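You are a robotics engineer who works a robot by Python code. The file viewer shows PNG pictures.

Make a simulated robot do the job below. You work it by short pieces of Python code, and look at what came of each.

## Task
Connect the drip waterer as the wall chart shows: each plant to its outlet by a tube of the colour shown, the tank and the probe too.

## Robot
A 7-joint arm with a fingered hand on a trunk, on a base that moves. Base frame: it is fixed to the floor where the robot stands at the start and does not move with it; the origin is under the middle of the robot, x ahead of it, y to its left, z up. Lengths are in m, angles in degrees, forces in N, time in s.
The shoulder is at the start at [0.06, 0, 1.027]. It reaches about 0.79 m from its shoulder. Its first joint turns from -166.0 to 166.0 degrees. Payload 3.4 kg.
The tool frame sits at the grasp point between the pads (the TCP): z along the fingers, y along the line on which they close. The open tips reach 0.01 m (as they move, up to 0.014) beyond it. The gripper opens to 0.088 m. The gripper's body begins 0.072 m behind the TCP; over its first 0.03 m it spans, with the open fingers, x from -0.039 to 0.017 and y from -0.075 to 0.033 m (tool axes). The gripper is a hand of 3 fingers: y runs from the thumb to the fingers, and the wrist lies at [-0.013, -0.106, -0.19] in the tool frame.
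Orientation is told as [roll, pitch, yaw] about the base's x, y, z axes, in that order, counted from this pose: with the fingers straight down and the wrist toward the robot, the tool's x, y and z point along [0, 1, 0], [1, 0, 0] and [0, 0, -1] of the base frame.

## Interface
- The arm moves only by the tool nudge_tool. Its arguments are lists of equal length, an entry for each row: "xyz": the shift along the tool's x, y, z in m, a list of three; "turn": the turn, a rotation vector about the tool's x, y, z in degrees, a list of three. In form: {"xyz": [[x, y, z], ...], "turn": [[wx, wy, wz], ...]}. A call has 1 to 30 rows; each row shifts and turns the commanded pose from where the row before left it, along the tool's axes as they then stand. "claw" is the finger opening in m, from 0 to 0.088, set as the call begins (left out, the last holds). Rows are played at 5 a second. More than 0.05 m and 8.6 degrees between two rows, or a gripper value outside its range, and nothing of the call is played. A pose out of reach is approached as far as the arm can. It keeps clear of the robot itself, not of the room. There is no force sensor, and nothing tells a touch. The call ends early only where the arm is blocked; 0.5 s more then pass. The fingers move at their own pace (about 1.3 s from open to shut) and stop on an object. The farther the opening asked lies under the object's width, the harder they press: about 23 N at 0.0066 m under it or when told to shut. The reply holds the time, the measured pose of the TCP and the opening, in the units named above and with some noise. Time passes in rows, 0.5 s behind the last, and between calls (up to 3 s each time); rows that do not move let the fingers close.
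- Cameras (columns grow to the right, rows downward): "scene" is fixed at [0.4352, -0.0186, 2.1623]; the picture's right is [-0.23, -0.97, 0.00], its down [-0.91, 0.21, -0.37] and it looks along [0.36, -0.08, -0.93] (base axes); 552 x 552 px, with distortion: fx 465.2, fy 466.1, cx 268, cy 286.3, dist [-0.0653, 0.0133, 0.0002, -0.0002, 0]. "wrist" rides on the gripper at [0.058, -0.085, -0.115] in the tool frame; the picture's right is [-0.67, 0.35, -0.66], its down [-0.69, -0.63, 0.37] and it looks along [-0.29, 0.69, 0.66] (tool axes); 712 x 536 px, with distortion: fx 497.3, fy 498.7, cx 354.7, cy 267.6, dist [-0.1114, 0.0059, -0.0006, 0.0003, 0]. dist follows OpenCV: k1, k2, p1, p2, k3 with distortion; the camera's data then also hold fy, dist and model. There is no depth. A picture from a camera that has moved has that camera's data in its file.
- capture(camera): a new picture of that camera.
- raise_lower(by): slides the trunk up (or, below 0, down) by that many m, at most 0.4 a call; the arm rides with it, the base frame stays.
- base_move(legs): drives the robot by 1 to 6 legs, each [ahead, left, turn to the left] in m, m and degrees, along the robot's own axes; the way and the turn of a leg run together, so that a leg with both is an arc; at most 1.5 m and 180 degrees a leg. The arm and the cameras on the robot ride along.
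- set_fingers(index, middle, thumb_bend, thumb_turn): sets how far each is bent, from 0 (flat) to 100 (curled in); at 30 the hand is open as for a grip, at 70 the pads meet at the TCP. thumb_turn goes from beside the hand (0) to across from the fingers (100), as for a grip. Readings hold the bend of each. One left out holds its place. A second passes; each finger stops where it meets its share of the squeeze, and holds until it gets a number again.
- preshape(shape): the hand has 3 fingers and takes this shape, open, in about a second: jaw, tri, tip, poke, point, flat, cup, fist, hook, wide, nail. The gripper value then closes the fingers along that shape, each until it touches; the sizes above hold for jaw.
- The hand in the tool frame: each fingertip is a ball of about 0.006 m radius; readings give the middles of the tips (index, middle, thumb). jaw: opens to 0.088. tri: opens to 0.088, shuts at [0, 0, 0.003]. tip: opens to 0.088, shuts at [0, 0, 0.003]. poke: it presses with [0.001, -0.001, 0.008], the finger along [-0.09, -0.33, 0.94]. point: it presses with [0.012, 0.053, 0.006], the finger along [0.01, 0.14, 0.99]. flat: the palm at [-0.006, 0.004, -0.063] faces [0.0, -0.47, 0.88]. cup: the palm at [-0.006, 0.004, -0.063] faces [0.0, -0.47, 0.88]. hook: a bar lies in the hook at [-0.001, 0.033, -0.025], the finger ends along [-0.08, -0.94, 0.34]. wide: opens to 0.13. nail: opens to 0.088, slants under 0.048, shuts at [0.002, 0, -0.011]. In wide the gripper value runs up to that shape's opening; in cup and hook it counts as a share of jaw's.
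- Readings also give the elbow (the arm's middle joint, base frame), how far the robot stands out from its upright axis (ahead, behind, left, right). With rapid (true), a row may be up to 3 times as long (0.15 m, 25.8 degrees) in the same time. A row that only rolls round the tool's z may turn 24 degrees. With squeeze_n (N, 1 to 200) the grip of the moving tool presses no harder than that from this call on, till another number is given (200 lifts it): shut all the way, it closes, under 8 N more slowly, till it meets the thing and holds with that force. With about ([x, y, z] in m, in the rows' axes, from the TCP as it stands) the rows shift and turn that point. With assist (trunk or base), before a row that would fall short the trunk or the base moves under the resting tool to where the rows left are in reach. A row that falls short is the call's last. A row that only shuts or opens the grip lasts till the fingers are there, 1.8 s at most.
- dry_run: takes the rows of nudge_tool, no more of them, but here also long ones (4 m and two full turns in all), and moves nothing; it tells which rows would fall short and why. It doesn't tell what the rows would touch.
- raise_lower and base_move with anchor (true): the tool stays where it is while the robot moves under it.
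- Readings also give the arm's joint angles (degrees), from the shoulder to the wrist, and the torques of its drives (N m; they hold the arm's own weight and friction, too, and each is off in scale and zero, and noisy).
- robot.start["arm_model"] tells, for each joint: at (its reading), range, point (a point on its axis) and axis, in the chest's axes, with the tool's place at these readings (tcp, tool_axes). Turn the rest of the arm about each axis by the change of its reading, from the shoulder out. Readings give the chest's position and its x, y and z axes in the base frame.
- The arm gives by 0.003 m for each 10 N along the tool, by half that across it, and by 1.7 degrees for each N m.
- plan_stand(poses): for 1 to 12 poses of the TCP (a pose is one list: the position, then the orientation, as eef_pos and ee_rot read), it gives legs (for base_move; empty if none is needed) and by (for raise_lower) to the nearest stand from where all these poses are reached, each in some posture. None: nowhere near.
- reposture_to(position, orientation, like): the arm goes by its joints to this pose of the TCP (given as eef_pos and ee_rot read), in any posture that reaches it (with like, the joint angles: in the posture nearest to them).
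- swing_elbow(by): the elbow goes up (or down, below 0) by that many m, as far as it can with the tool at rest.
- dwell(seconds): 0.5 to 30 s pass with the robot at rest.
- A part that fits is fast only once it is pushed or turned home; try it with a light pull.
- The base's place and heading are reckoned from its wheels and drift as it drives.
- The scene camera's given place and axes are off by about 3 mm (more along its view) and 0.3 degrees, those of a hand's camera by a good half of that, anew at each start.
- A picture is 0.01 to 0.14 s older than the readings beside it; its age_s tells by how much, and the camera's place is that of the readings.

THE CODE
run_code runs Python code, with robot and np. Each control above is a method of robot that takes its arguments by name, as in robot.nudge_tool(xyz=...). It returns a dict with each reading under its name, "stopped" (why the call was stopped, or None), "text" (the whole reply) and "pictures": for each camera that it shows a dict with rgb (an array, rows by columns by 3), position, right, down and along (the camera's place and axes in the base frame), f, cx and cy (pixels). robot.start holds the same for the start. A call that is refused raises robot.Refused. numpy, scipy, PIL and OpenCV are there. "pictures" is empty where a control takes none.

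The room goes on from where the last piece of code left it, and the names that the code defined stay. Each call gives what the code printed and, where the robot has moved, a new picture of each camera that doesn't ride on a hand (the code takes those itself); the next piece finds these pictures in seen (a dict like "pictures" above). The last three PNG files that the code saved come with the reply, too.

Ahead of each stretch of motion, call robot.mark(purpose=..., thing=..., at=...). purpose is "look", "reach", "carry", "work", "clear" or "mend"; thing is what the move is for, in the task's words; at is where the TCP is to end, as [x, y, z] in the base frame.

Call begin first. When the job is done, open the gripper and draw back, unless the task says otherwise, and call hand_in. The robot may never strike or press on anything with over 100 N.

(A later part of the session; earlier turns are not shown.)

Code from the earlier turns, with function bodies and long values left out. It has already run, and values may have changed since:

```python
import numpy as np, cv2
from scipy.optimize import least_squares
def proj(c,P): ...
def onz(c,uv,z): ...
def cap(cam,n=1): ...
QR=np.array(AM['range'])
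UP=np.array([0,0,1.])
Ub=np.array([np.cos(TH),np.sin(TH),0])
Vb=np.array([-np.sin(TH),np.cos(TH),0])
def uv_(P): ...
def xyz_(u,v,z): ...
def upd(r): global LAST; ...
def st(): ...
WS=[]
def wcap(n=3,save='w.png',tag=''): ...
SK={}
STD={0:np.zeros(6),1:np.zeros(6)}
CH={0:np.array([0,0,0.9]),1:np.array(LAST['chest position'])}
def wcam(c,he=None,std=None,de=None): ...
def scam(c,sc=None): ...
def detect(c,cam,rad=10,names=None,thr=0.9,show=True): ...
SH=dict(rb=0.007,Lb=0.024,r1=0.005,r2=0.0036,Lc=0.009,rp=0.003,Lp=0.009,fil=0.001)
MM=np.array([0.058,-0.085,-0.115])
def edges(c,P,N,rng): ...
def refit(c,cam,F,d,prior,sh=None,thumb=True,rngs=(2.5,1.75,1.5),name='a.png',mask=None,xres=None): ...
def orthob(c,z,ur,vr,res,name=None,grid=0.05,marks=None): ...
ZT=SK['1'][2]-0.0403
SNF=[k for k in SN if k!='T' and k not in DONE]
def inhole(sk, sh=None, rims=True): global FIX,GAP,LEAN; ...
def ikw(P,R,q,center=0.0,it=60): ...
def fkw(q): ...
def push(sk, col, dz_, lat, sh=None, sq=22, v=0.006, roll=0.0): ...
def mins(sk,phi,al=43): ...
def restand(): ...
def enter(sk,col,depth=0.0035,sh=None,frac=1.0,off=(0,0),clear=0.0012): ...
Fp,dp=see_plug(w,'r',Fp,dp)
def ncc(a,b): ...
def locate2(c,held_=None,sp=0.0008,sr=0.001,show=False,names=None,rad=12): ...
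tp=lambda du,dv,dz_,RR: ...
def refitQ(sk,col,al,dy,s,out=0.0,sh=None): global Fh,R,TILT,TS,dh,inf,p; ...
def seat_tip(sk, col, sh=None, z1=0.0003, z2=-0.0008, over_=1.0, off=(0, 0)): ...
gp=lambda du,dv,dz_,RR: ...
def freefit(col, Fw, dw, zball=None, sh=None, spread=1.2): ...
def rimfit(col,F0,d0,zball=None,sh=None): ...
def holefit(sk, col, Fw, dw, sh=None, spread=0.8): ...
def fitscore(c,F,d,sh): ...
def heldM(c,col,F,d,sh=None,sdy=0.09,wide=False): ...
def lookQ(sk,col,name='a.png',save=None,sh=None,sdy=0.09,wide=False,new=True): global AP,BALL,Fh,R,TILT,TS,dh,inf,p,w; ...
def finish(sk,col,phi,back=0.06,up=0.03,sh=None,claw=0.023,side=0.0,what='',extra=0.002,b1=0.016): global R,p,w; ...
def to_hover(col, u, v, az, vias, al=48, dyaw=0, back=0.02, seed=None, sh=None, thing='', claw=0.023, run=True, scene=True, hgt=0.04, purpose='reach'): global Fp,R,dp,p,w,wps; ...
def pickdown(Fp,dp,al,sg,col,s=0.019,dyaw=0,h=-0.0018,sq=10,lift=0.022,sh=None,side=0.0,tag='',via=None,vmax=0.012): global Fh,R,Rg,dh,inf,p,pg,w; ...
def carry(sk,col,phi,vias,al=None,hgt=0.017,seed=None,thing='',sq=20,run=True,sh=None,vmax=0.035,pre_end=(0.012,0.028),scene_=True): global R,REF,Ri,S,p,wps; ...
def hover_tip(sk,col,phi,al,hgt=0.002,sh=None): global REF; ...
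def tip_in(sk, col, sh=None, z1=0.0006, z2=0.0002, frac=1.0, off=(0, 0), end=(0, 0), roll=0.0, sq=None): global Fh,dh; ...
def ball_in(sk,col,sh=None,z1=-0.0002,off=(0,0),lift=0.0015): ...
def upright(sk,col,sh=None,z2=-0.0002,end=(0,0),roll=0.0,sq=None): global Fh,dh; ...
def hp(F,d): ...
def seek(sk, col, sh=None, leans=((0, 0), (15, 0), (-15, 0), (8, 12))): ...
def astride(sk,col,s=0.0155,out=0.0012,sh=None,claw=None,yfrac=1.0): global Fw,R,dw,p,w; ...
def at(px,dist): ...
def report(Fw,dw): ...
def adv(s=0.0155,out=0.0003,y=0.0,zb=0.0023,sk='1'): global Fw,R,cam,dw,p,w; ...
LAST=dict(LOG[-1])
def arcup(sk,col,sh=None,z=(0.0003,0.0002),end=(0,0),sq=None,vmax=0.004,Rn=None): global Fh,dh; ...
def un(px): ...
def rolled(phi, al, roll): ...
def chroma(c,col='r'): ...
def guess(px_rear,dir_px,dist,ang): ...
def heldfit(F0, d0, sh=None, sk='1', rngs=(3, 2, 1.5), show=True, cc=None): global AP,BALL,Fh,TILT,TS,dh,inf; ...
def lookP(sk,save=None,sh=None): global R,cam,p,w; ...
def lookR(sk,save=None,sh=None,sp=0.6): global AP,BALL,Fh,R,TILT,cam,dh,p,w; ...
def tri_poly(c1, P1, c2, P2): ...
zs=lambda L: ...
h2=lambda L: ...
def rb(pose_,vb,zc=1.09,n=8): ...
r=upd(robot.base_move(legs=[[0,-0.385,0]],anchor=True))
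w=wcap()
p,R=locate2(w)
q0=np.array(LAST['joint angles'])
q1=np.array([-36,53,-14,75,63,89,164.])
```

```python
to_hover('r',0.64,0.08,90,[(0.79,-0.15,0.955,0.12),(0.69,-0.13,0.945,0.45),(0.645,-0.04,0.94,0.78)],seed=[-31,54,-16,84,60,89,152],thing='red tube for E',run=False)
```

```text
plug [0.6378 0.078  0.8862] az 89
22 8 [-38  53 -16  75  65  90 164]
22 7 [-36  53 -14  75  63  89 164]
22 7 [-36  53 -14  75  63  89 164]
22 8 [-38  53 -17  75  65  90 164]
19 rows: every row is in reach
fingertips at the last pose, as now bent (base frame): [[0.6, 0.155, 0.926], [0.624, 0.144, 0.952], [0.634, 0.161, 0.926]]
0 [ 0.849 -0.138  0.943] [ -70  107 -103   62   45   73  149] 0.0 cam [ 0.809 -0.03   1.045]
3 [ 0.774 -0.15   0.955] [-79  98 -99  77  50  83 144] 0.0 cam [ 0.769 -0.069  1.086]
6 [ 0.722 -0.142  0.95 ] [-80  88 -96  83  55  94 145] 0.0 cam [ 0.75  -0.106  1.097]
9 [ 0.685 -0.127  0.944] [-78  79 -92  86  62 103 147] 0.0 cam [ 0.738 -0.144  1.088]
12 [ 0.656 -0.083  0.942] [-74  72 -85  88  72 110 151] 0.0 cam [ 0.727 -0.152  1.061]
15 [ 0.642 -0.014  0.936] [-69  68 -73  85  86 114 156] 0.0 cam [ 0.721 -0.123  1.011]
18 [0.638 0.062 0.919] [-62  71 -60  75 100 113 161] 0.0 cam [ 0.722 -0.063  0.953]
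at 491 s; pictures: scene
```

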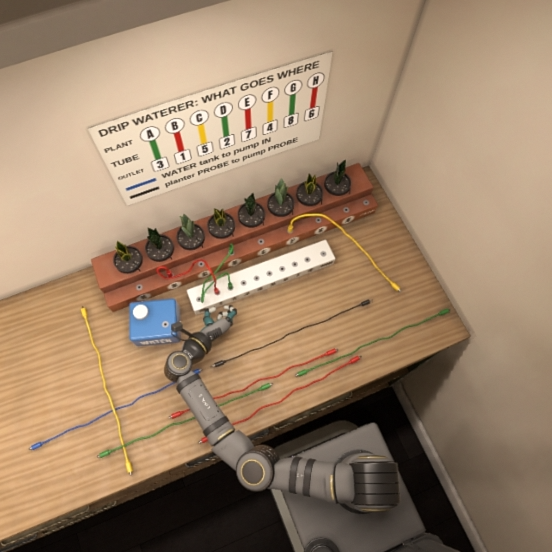

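```python
to_hover('r',0.64,0.08,90,[(0.79,-0.15,0.955,0.12),(0.69,-0.13,0.945,0.45),(0.645,-0.04,0.94,0.78)],seed=[-31,54,-16,84,60,89,152],thing='red tube for E')
```

```text
plug [0.6378 0.078  0.8862] az 89
22 8 [-38  53 -16  75  65  90 164]
22 7 [-36  53 -14  75  63  89 164]
22 7 [-36  53 -14  75  63  89 164]
22 8 [-38  53 -17  75  65  90 164]
19 rows: every row is in reach
fingertips at the last pose, as now bent (base frame): [[0.6, 0.155, 0.926], [0.624, 0.144, 0.952], [0.634, 0.161, 0.926]]
t 496.2 uvz [0.6362 0.0586 0.9179] rpy [-47.9, -0.2, -171.2] gap 0.0229 q [-54.3, 61.1, -43.6, 76.0, 84.6, 102.7, 160.3] elb [ 0.4626 -0.1167  1.1865]
   tips [[0.0011, 0.0188, -0.0105], [-0.0074, -0.0041, -0.0397], [0.0011, -0.0173, -0.0112]] bend [70.0, 93.0, 50.0, 100.0] tq [1.35, -12.73, -3.5, -2.76, 0.27, 0.61, -0.02]
seen [0.6391 0.0816 0.8865] az 90.9 el -0.8 moved [0.9 3.6 0.1] h 6.7 79 0.19
at 496 s; pictures: scene, w.png, a.png
```

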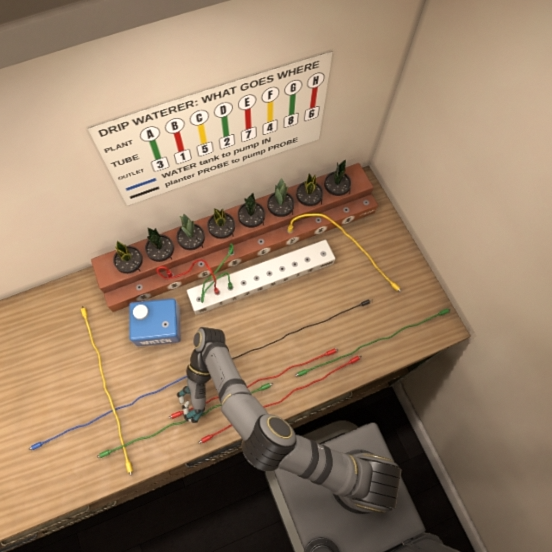

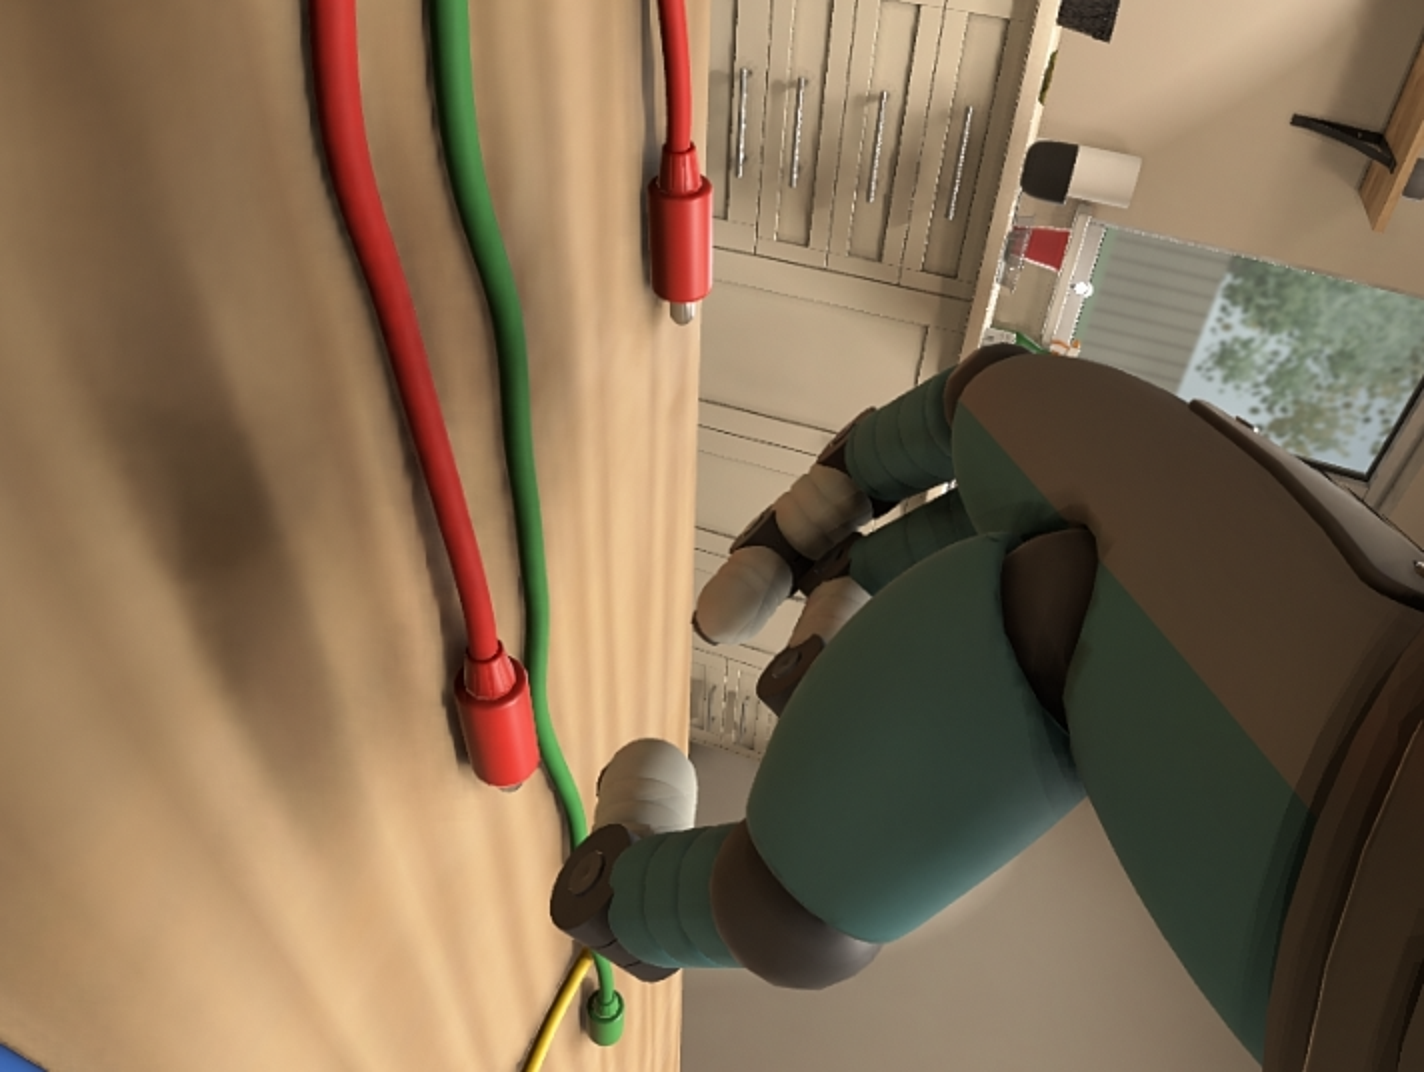

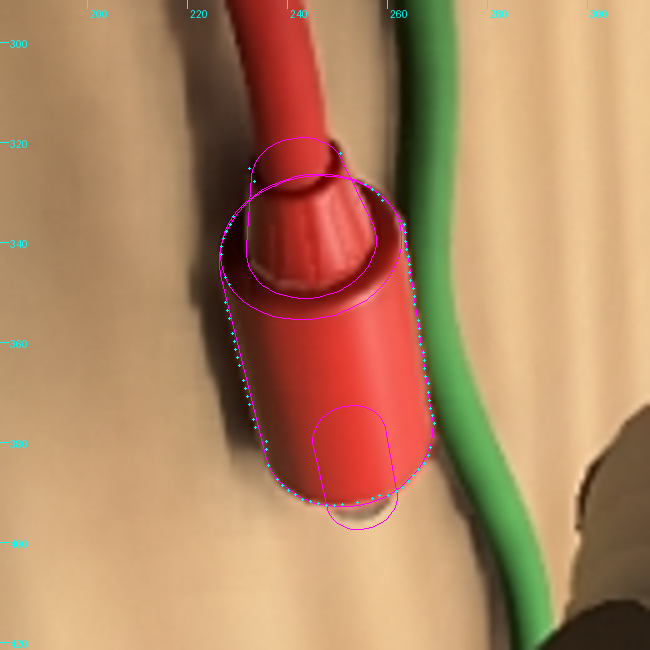

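```python
cam=wcam(w,de=w.get('de'))
for px in h2([(515,400),(525,500),(537,600),(538,690),(552,760),(578,820)]):
    P=onz(cam,px,ZT+0.0028);e=P-Fp;print((e@dp*1e3).round(1),(e@np.cross(UP,dp)*1e3).round(1))
for k,c in enumerate(WS):
    if 'lifted' in c.get('tag',''): print(k,c['tag'])
```

```text
-65.4 26.0
-44.2 25.1
-18.3 24.5
5.2 20.0
33.3 21.1
73.2 28.7
6 G3R lifted
22 G3L lifted
32 G3L lifted
37 nail lifted
48 G3R lifted
67 G3R lifted
88 Y2L lifted
104 G3b lifted
113 R1L lifted
123 R1R lifted
156 R1L2 lifted
at 496 s; pictures: none, as the robot has not moved
```

```python
pickdown(Fp,dp,48,-1,'r',s=0.0185,h=-0.0013,side=-0.011,via=[(-0.004,0.013),(-0.005,0.0042)],tag='R2L')
```

```text
down force [ 2.   1.3 -2.9] closed [ 3.3  1.4 -5.1] gap 0.0139
t 501.2 uvz [0.6424 0.087  0.9019] rpy [-48.3, 0.1, -169.3] gap 0.0083 q [-51.6, 66.3, -39.5, 66.0, 85.3, 100.9, 163.7] elb [ 0.4753 -0.1157  1.1609]
   tips [[0.0022, 0.0085, -0.0098], [-0.0084, -0.0025, -0.0471], [0.0015, -0.0127, -0.0123]] bend [74.0, 99.0, 50.0, 100.0] tq [0.78, -13.47, -3.0, -2.98, 0.39, 0.4, -0.07]
held al 48.2 dy 0.009 s -15.1 out 1.4 n 45 med 0.17 scores [44, 44, 43, 41, 34, 8] x idx 2.2 thumb 1.5
at 501 s; pictures: scene, w.png, a.png
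```

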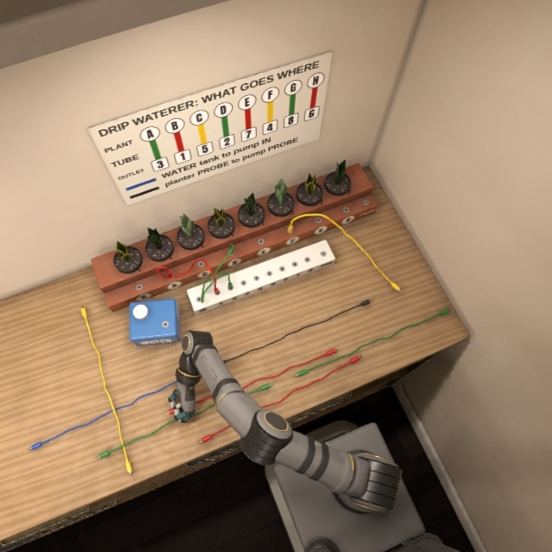

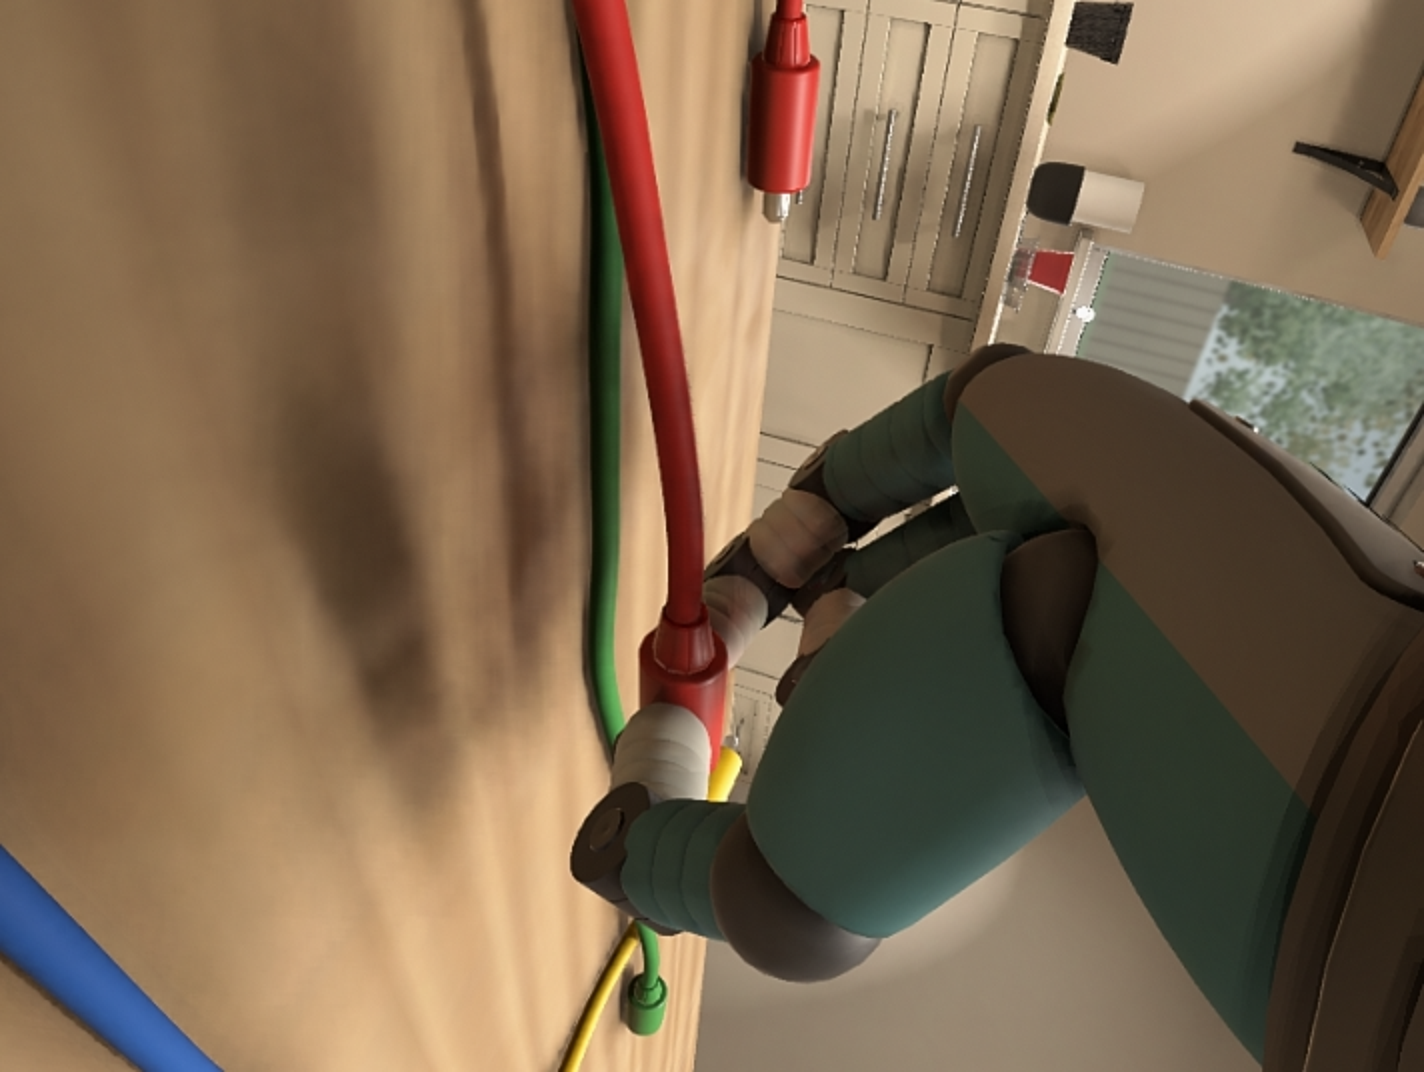

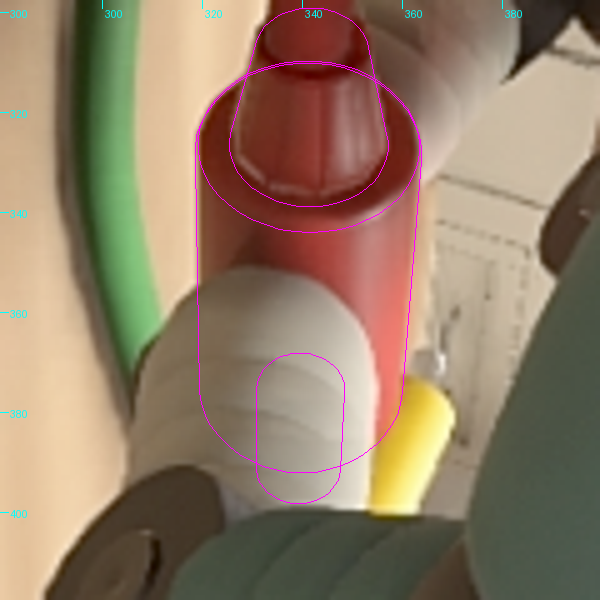

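```python
for phi in (-5,0,5,10):
    for al in (40,46):
        P_,R_=mins('E',phi,al);q,e=ikw(P_,R_,np.array([-16,75,-26,36,-30,42,134.]),0.3,80);print(phi,al,np.round(q).astype(int),round(e*1e3,1))
carry('E','r',4,[(0.655,-0.03,0.935,0.18),(0.69,-0.20,0.965,0.5),(0.80,-0.36,1.0,0.82),(0.92,-0.37,1.015,0.97)],al=45,seed=[-16,75,-26,36,-30,42,134],thing='red tube to E',run=False)
```

```text
-5 40 [-14  87 -29  14 -29  56 143] 3.1
-5 46 [-11  90 -35   3 -16  63 133] 13.0
0 40 [-24  83 -56  32   1  42 135] 0.0
0 46 [-15  87 -53  14   3  54 128] 2.6
5 40 [-28  81 -60  42   9  33 127] 0.0
5 46 [-19  79 -43  32  -8  42 126] 0.0
10 40 [-29  79 -58  49  12  25 119] 0.0
10 46 [-22  76 -45  41  -3  33 120] 0.0
22 31 [-13  73 -15  34 -41  45 136]
34 31 [-20  77 -41  34 -11  42 128]
44 31 [-21  78 -46  34  -5  42 126]
46 31 [-21  78 -47  34  -3  42 125]
24 rows: every row is in reach
fingertips at the last pose, as now bent (base frame): [[1.047, -0.153, 0.966], [1.011, -0.149, 0.984], [1.04, -0.133, 0.967]]
0 [0.647 0.074 0.906] [-52  65 -41  68  83 101 162] 0.0 cam [ 0.735 -0.047  0.945]
3 [ 0.654 -0.018  0.932] [-59  55 -54  82  68 100 151] 0.0 cam [ 0.74  -0.119  1.01 ]
6 [ 0.668 -0.117  0.951] [-68  49 -67  94  50  91 136] 0.0 cam [ 0.744 -0.181  1.069]
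9 [ 0.695 -0.214  0.968] [-75  47 -79 105  39  73 121] 0.0 cam [ 0.744 -0.234  1.112]
12 [ 0.738 -0.304  0.984] [-70  48 -82 108  34  56 106] 0.0 cam [ 0.761 -0.288  1.136]
15 [ 0.812 -0.362  1.002] [-60  50 -78 104  34  36  94] 0.0 cam [ 0.798 -0.309  1.147]
18 [ 0.913 -0.37   1.015] [-46  62 -72  83  34  29  92] 0.0 cam [ 0.874 -0.294  1.144]
21 [ 0.994 -0.322  0.988] [-33  79 -74  49  33  41 107] 0.0 cam [ 0.949 -0.24   1.111]
23 [ 1.013 -0.318  0.953] [-26  86 -75  34  33  44 114] 0.0 cam [ 0.967 -0.236  1.075]
at 501 s; pictures: scene
```

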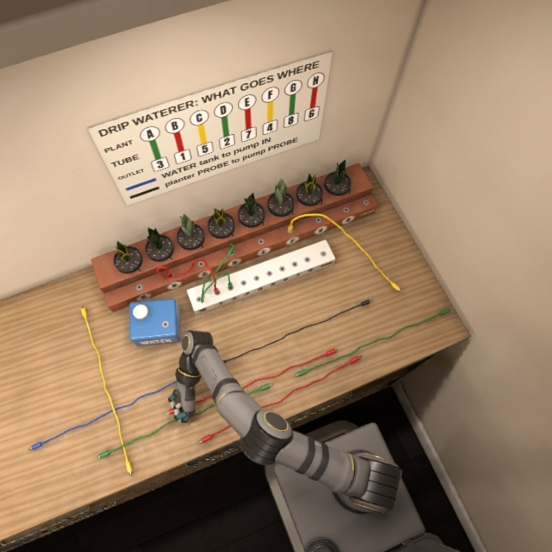

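```python
carry('E','r',5,[(0.665,-0.02,0.935,0.16),(0.715,-0.13,0.96,0.5),(0.82,-0.22,1.005,0.85),(0.93,-0.29,1.015,0.98)],al=45,seed=[-16,75,-26,36,-30,42,134],thing='red tube to E',sq=18)
```

```text
19 33 [-13  72 -17  36 -41  43 136]
35 33 [-21  76 -42  36 -10  40 127]
44 33 [-21  77 -46  36  -5  40 125]
48 33 [-22  77 -47  36  -3  40 124]
23 rows: every row is in reach
fingertips at the last pose, as now bent (base frame): [[1.047, -0.153, 0.966], [1.011, -0.15, 0.985], [1.04, -0.133, 0.967]]
t 506.3 uvz [ 1.0121 -0.3181  0.9572] rpy [45.0, -0.5, -75.5] gap 0.0058 q [-27.1, 84.5, -73.9, 37.1, 31.3, 42.0, 112.8] elb [ 0.5476 -0.2098  1.1005]
   tips [[0.0031, 0.0083, -0.0105], [-0.0081, -0.0021, -0.0501], [0.0015, -0.0127, -0.0123]] bend [74.0, 100.0, 50.0, 100.0] tq [1.51, -14.16, -4.12, -1.44, -0.28, -0.46, 0.0]
held al 44.0 dy -0.038 s -15.9 out 2.6 n 48 med 0.22 scores [49, 48, 46, 46, 46, 46, 46, 46, 1] x idx 3.1 thumb 1.5
   sd [0.3 0.3 0.3] tip-sock [ 2.6  0.5 12.4] ball [ 2.6  0.5 15.2] tilt [-1.   1.6] axis at pinch [ 3.  -0.1 37.3] t 506.3
at 507 s; pictures: scene, w.png, a.png, o.png
```

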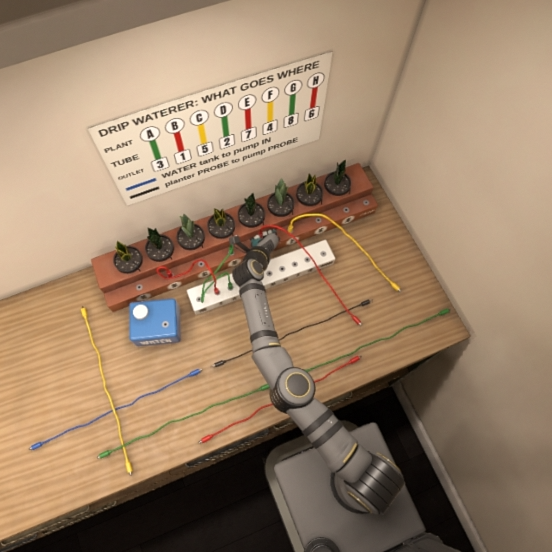

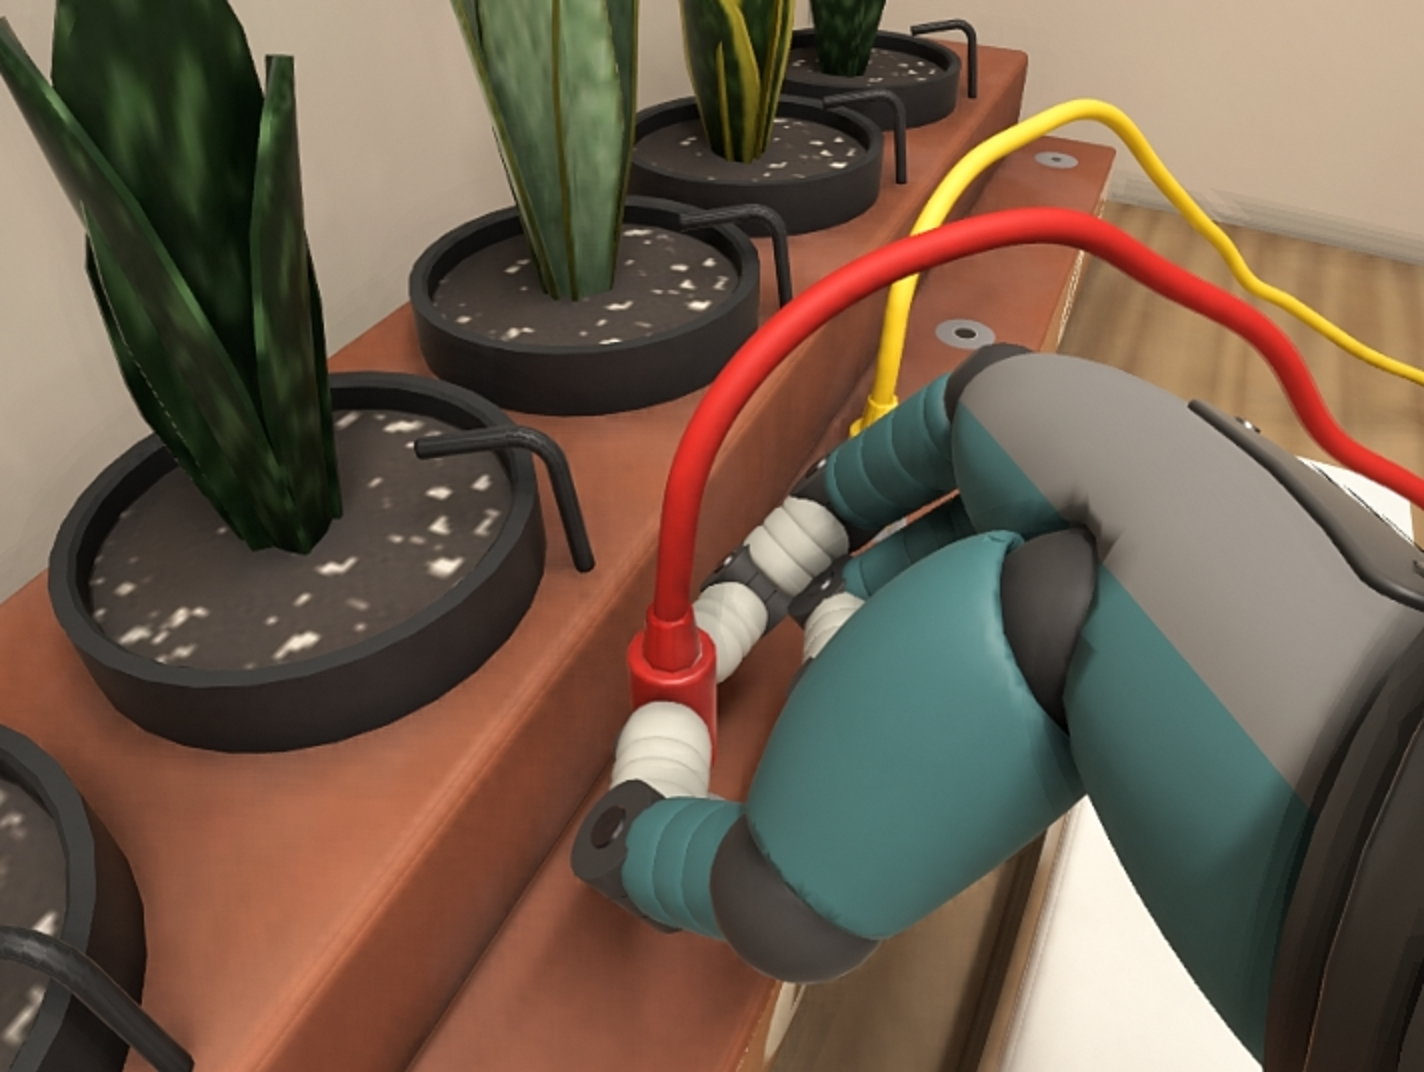

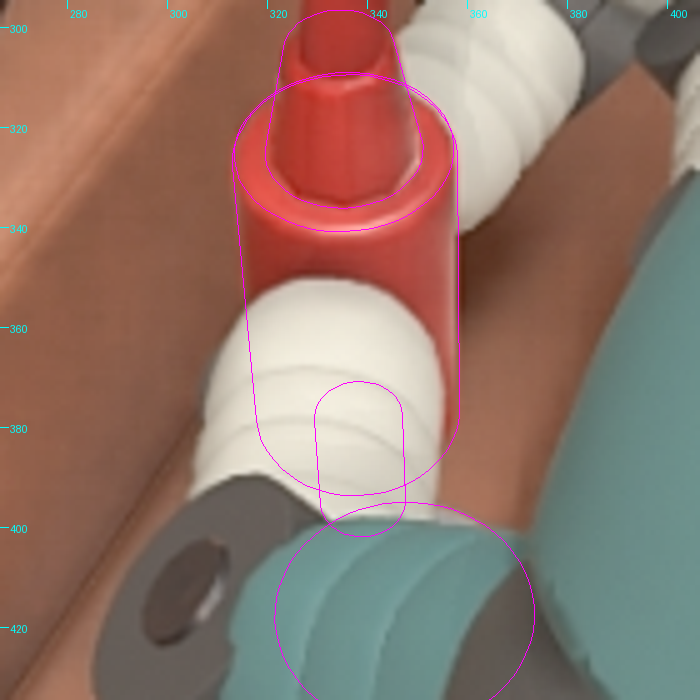

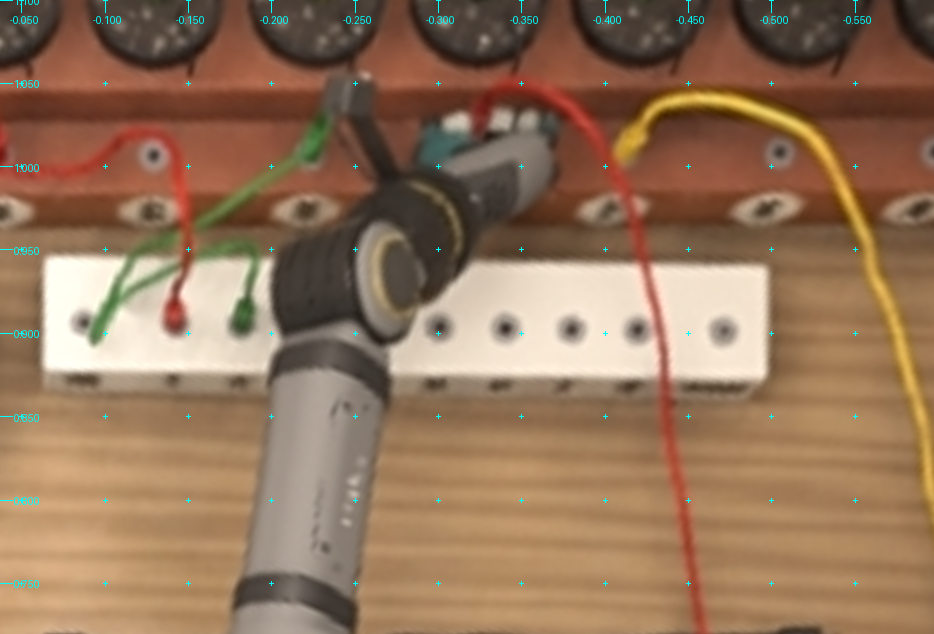

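```python
robot.mark(purpose='work',thing='red tube plug into E',at=list(map(float,p-UP*0.021)))
enter('E','r',depth=0.004,clear=0.002)
if 0.003<GAP<0.0075 and np.abs(LEAN).max()<8 and np.linalg.norm(BALL[:2])<0.002:
    push('E','r',GAP+0.0038,FIX*0.6+Vb*0.0012+Ub*0.0007);st()
```

```text
force [-1.4  1.1 -3. ]
held al 45.3 dy -0.031 s -15.1 out 2.2 n 60 med 0.18 scores [58, 58, 57, 57, 57, 56] x idx 3.1 thumb 2.6
   sd [0.3 0.3 0.3] tip-sock [ 0.2  0.4 -2.8] ball [ 0.1  0.4 -0. ] tilt [ 1.3 -0.2] axis at pinch [-0.4  0.5 21.3] t 508.4
   in hole: gap 5.6 lean [-1.  -0.1] fix [0.4 0.1] {'n': 59, 'med': 0.15, 'dl': np.float64(-0.05)}
force [-0.6  2.5 -8.6]
held al 44.5 dy -0.024 s -14.8 out 2.5 n 58 med 0.25 scores [60, 57, 55, 53, 52, 51] x idx 3.1 thumb 2.6
   sd [0.3 0.2 0.2] tip-sock [-0.2  0.8 -8.4] ball [-0.2  0.8 -5.6] tilt [ 0.7 -0.7] axis at pinch [-0.5  1.1 15.5] t 509.9
   in hole: gap -0.0 lean [-0.8  1. ] fix [ 0.3 -0.3] {'n': 62, 'med': 0.2, 'dl': np.float64(-0.07)}
t 509.9 uvz [ 1.0083 -0.3178  0.9366] rpy [46.2, -2.1, -75.4] gap 0.0073 q [-29.7, 87.4, -74.9, 40.8, 30.5, 38.3, 115.8] elb [ 0.5426 -0.1942  1.0872]
   tips [[0.0031, 0.0083, -0.0105], [-0.0081, -0.0021, -0.0501], [0.0026, -0.0125, -0.0117]] bend [74.0, 100.0, 50.0, 100.0] tq [-0.85, -8.75, -1.16, -1.1, 0.57, 0.29, -0.23]
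at 510 s; pictures: scene, a.png
```

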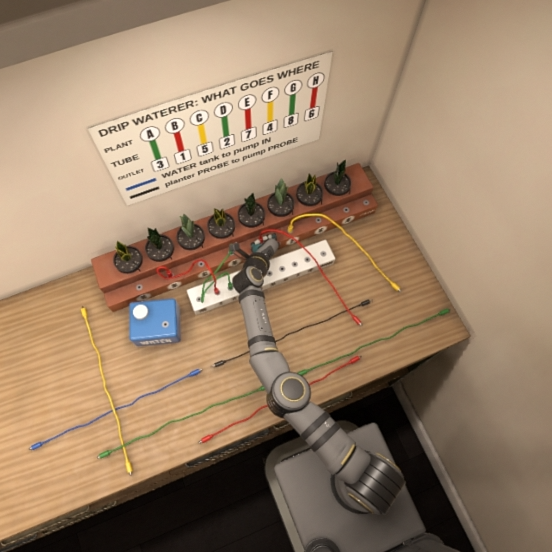

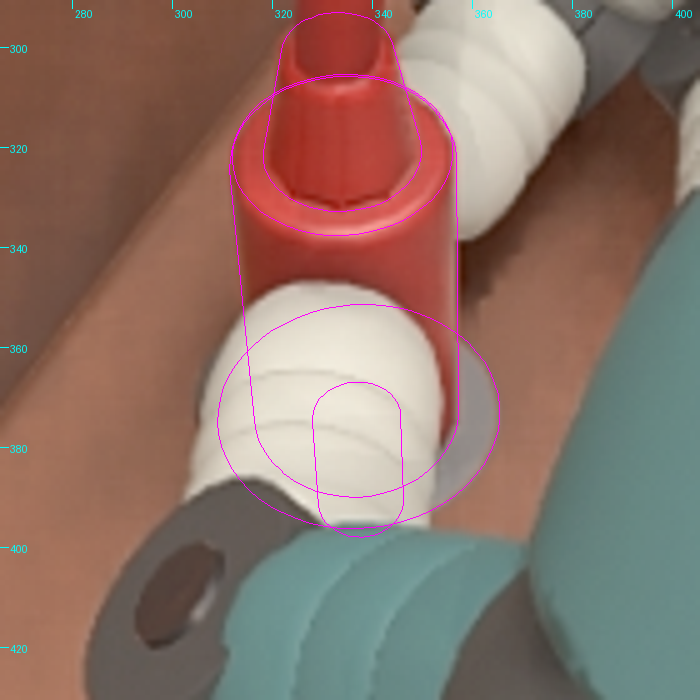

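```python
finish('E','r',5,back=0.07,up=0.025,side=0.012,what='red tube in E',extra=0.0018)
S=scam(cap('scene',3));orthob(S,0.886,(0.5,1.05),(-0.76,0.32),0.0009,'o.png')
```

```text
pull [-1.8  2.7  2.4]
held al 43.6 dy -0.016 s -15.3 out 2.5 n 54 med 0.28 scores [52, 50, 49, 49, 49, 42] x idx 3.1 thumb 2.6
   sd [0.2 0.2 0.2] tip-sock [-0.3  0.6 -8.4] ball [-0.2  0.7 -5.6] tilt [-0.3 -1.1] axis at pinch [-0.1  1.1 15.9] t 510.8
   in hole: gap -0.1 lean [0.3 1.2] fix [-0.1 -0.4] {'n': 57, 'med': 0.23, 'dl': np.float64(-0.06)}
t 513.6 uvz [ 0.9387 -0.3119  0.9637] rpy [46.0, -2.0, -75.4] gap 0.0238 q [-50.0, 76.0, -73.3, 77.1, 34.2, 26.0, 103.5] elb [ 0.4933 -0.1229  1.1417]
   tips [[0.0026, 0.0174, -0.0111], [-0.0078, -0.0029, -0.0398], [0.002, -0.0174, -0.0113]] bend [70.0, 93.0, 50.0, 100.0] tq [0.81, -11.98, -6.31, -1.39, -0.23, -0.35, 0.01]
standing: gap 1.4 tilt [ 2.  -3.8] rear [-0.7  1.8 25.7] 86 0.15 [0.39 0.22 0.41 0.85 0.3 ]
at 514 s; pictures: scene, w.png, a.png, o.png
```

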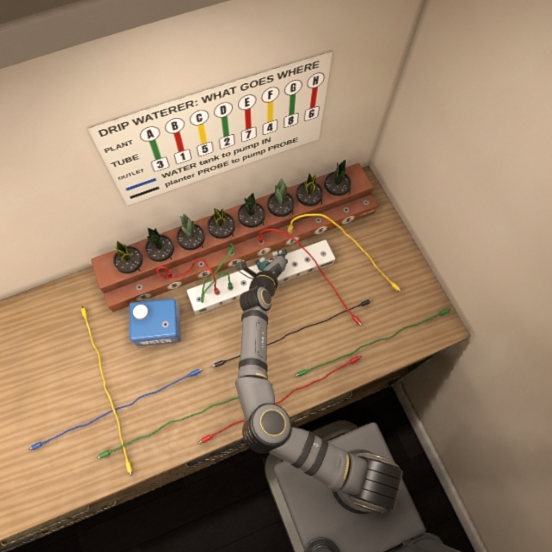

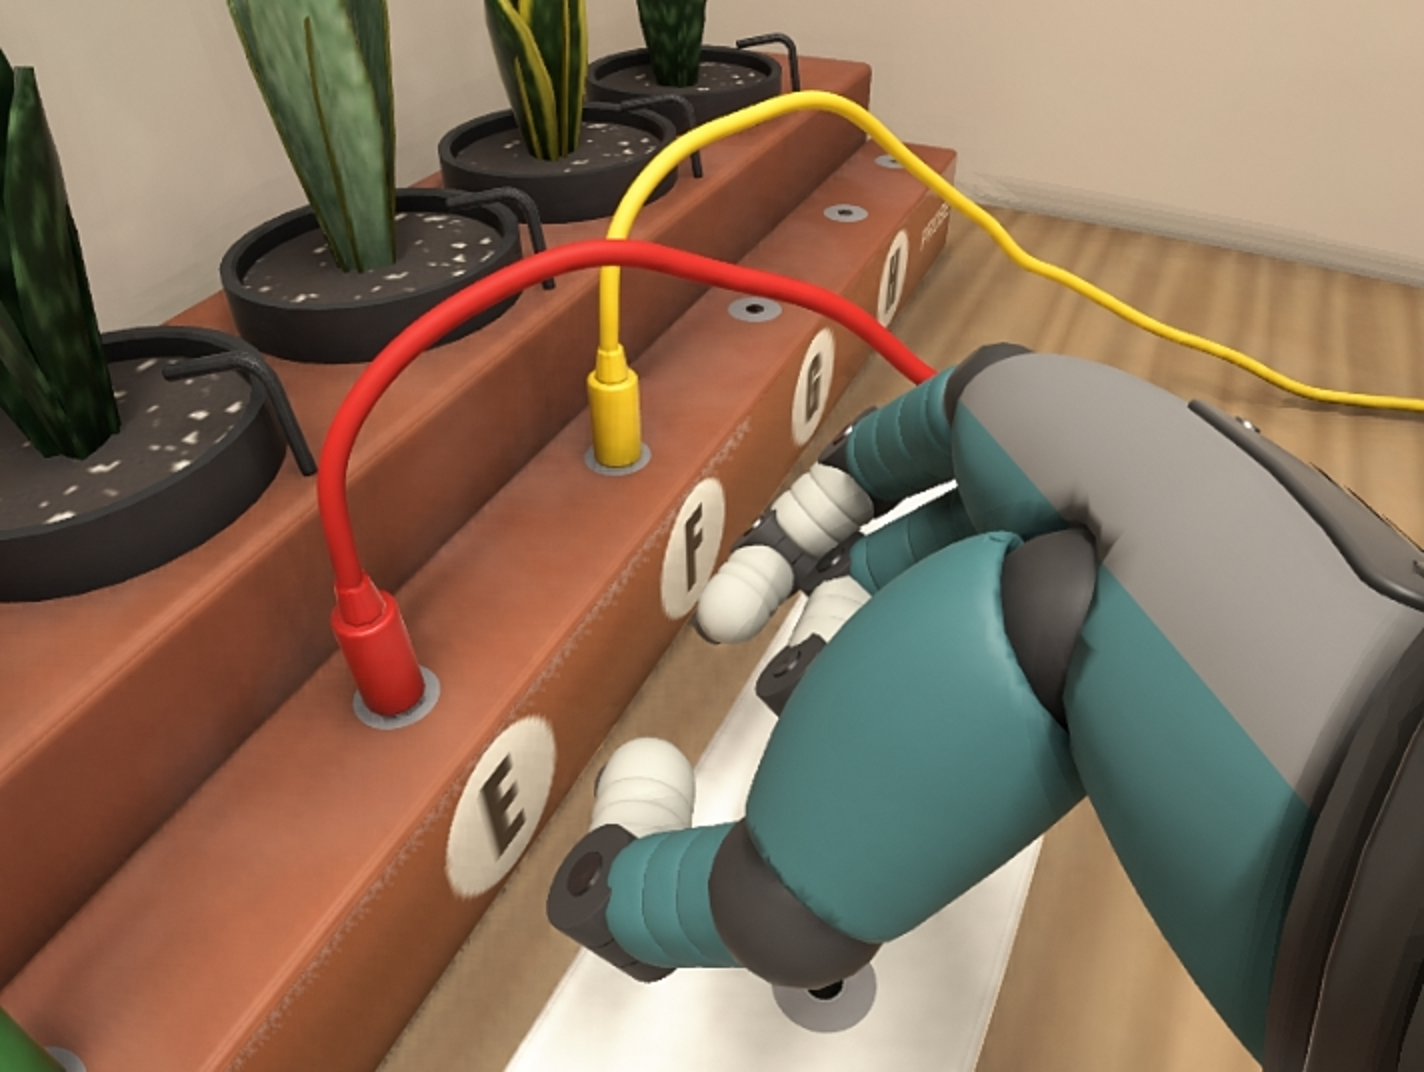

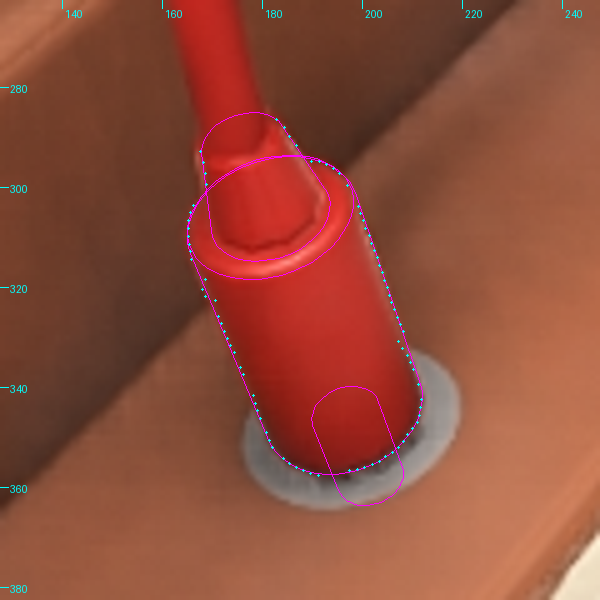

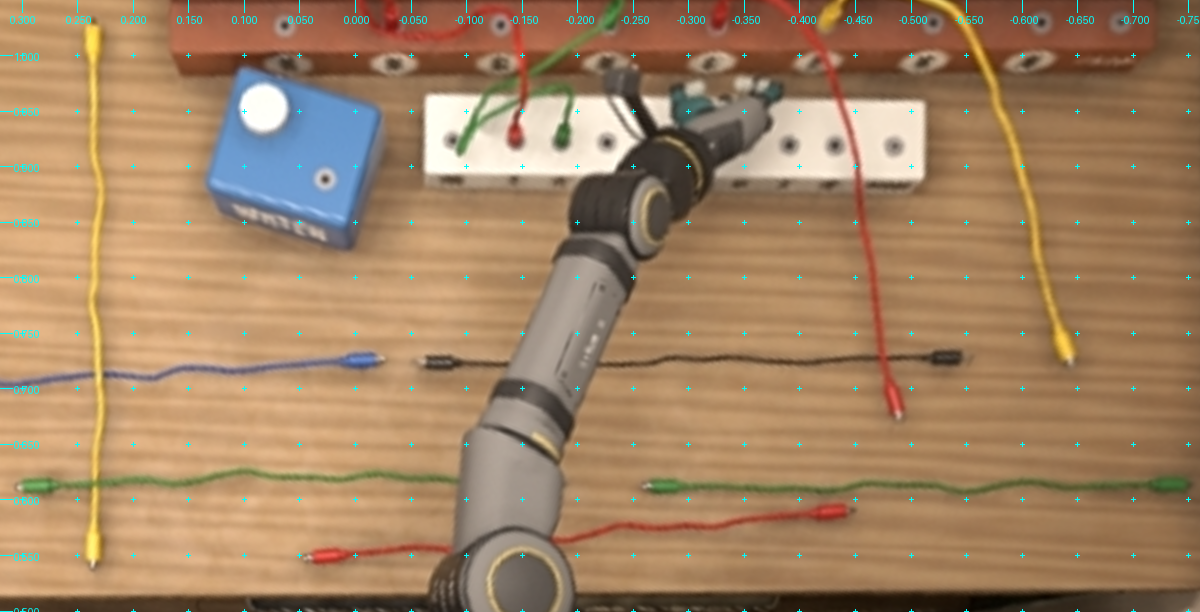

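```python
def flush(c,k,name=None,sh=None):
    sh=sh or SH;cam=wcam(c,de=c['de']);P=SK[k].copy()
    # the ring's visible edge fixes the socket's place in this picture
    a=np.linspace(0,2*np.pi,72,endpoint=False);E2=np.c_[np.cos(a),np.sin(a),0*a];tov=cam['position']-P;tov[2]=0;tov/=np.linalg.norm(tov);m=E2@tov>-0.15
    off=np.zeros(2);rr=0.009
    for it in range(2):
        Pq=proj(cam,P+np.r_[off,0]+E2[m]*rr);N=proj(cam,P+np.r_[off,0]+E2[m]*(rr+0.001))-Pq;T=np.gradient(Pq,axis=0);n_=np.c_[T[:,1],-T[:,0]];n_/=np.linalg.norm(n_,axis=1)[:,None];n_*=np.sign((n_*N).sum(1))[:,None]
        E_,b,ok=edges(c,Pq,n_,2.0);X=onz(cam,E_[ok],P[2])[:,:2]-P[:2]
        o=least_squares(lambda x:np.r_[(np.linalg.norm(X-x[:2],axis=1)-x[2])/0.00015,(x[2]-0.009)/0.0001],np.r_[off,rr],loss='soft_l1',x_scale=1e-3);off=o.x[:2];rr=o.x[2]
    P+=np.r_[off,0]
    F1,d1,i1=refit(c,cam,P,-UP,lambda F,d:np.r_[(F-P)[:2]/0.0001,d[:2]/0.012],rngs=(2.5,1.5),name=name,thumb=False,sh=sh)
    print(k,'ring off',(off*1e3).round(1),'r %.1f'%(rr*1e3),int(ok.sum()),'| gap %.1f'%((F1-P)[2]*1e3),'tilt',np.degrees(uv_(d1)[:2]).round(1),i1['n'],i1['med']);return (F1-P)[2]
flush(w,'F');flush(w,'E','a.png')
c=[c for c in WS if c.get('stand')==3][0]
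for k in ('1','2','D','F'): flush(c,k)
```

```text
F ring off [-0.2  0.2] r 8.9 40 | gap 0.2 tilt [0.6 0.3] 102 0.11
E ring off [ 0. -0.] r 9.0 39 | gap -0.1 tilt [-1.4 -1.3] 79 0.18
1 ring off [0. 0.] r 9.0 40 | gap 0.6 tilt [-1.2 -1.1] 66 0.3
2 ring off [-0.  0.] r 9.0 38 | gap -0.0 tilt [-1.  -0.4] 75 0.3
D ring off [-0.1 -0.1] r 9.0 28 | gap 0.3 tilt [0.9 0.8] 79 0.21
F ring off [ 0.7 -3.2] r 9.1 30 | gap -0.8 tilt [-0.8 -0.4] 88 0.24
at 514 s; pictures: a.png
```

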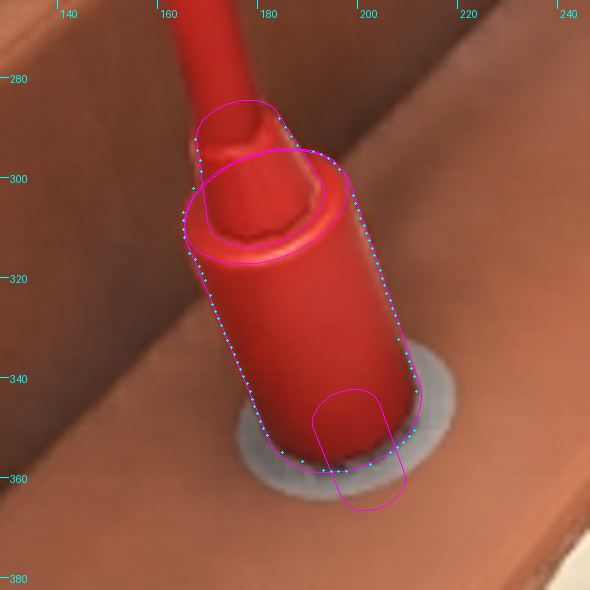

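```python
to_hover('g',0.618,-0.172,-90,[(0.85,-0.29,0.99,0.15),(0.71,-0.21,0.985,0.6)],seed=[-24,38,29,122,-83,77,95],thing='green tube for outlet 3',run=False,scene=False)
```

```text
15 26 [-24  31  31 121 -77  78  88]
16 26 [-21  32  34 121 -78  80  88]
16 26 [-27  30  28 121 -76  77  87]
16 26 [-27  30  28 121 -76  76  87]
21 rows: every row is in reach
fingertips at the last pose, as now bent (base frame): [[0.647, -0.038, 0.925], [0.624, -0.027, 0.952], [0.611, -0.045, 0.925]]
0 [ 0.929 -0.309  0.968] [-51  74 -73  78  33  29 101] 0.0 cam [ 0.886 -0.223  1.089]
3 [ 0.848 -0.289  0.99 ] [-58  63 -75  82  25  51  91] 0.0 cam [ 0.854 -0.202  1.117]
6 [ 0.79  -0.262  0.989] [-62  57 -73  84  18  62  75] 0.0 cam [ 0.82  -0.163  1.104]
9 [ 0.743 -0.231  0.987] [-63  56 -68  81  12  74  61] 0.0 cam [ 0.789 -0.118  1.082]
12 [ 0.701 -0.205  0.984] [-68  55 -64  82   6  80  49] 0.0 cam [ 0.741 -0.074  1.055]
15 [ 0.663 -0.183  0.965] [-88  52 -67 100  -4  63  46] 0.0 cam [ 0.651 -0.039  1.021]
18 [ 0.63  -0.163  0.934] [-105   53  -67  116  -11   47   47] 0.0 cam [ 0.564 -0.029  0.973]
20 [ 0.618 -0.156  0.919] [-111   54  -66  121  -14   41   47] 0.0 cam [ 0.533 -0.032  0.953]
at 514 s; pictures: scene
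```

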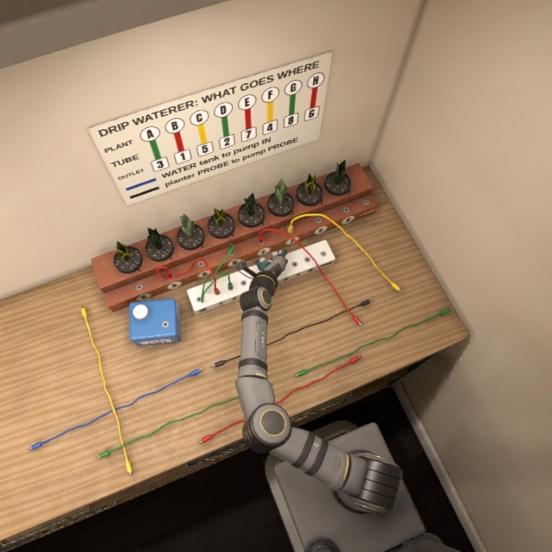

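```python
to_hover('g',0.618,-0.172,-90,[(0.85,-0.29,0.99,0.15),(0.71,-0.21,0.985,0.6)],seed=[-24,38,29,122,-83,77,95],thing='green tube for outlet 3',scene=False)
```

```text
15 26 [-24  31  31 121 -77  78  88]
16 26 [-21  32  34 121 -78  80  88]
16 26 [-27  30  28 121 -76  77  87]
16 26 [-27  30  28 121 -76  76  87]
21 rows: every row is in reach
fingertips at the last pose, as now bent (base frame): [[0.647, -0.038, 0.925], [0.624, -0.027, 0.952], [0.611, -0.045, 0.925]]
t 518.3 uvz [ 0.6133 -0.1574  0.9192] rpy [-48.1, 0.2, 9.7] gap 0.0238 q [-111.0, 53.1, -65.6, 121.7, -15.4, 40.9, 48.4] elb [ 0.2536 -0.08    1.2319]
   tips [[0.0026, 0.0174, -0.0111], [-0.0078, -0.0029, -0.0398], [0.002, -0.0174, -0.0113]] bend [70.0, 93.0, 50.0, 100.0] tq [0.91, -7.66, -4.81, -1.43, -0.41, 0.18, -0.05]
de [ 0.18 -0.59 -1.86  0.79  1.06 -0.19] ['3', '4'] res [ 0.8  2.3 -2.1 -5.2]
seen [ 0.6161 -0.1679  0.886 ] az -88.0 el -1.1 moved [-1.5  4.1 -0.5] h 6.2 89 0.19
at 518 s; pictures: scene, w.png, a.png
```

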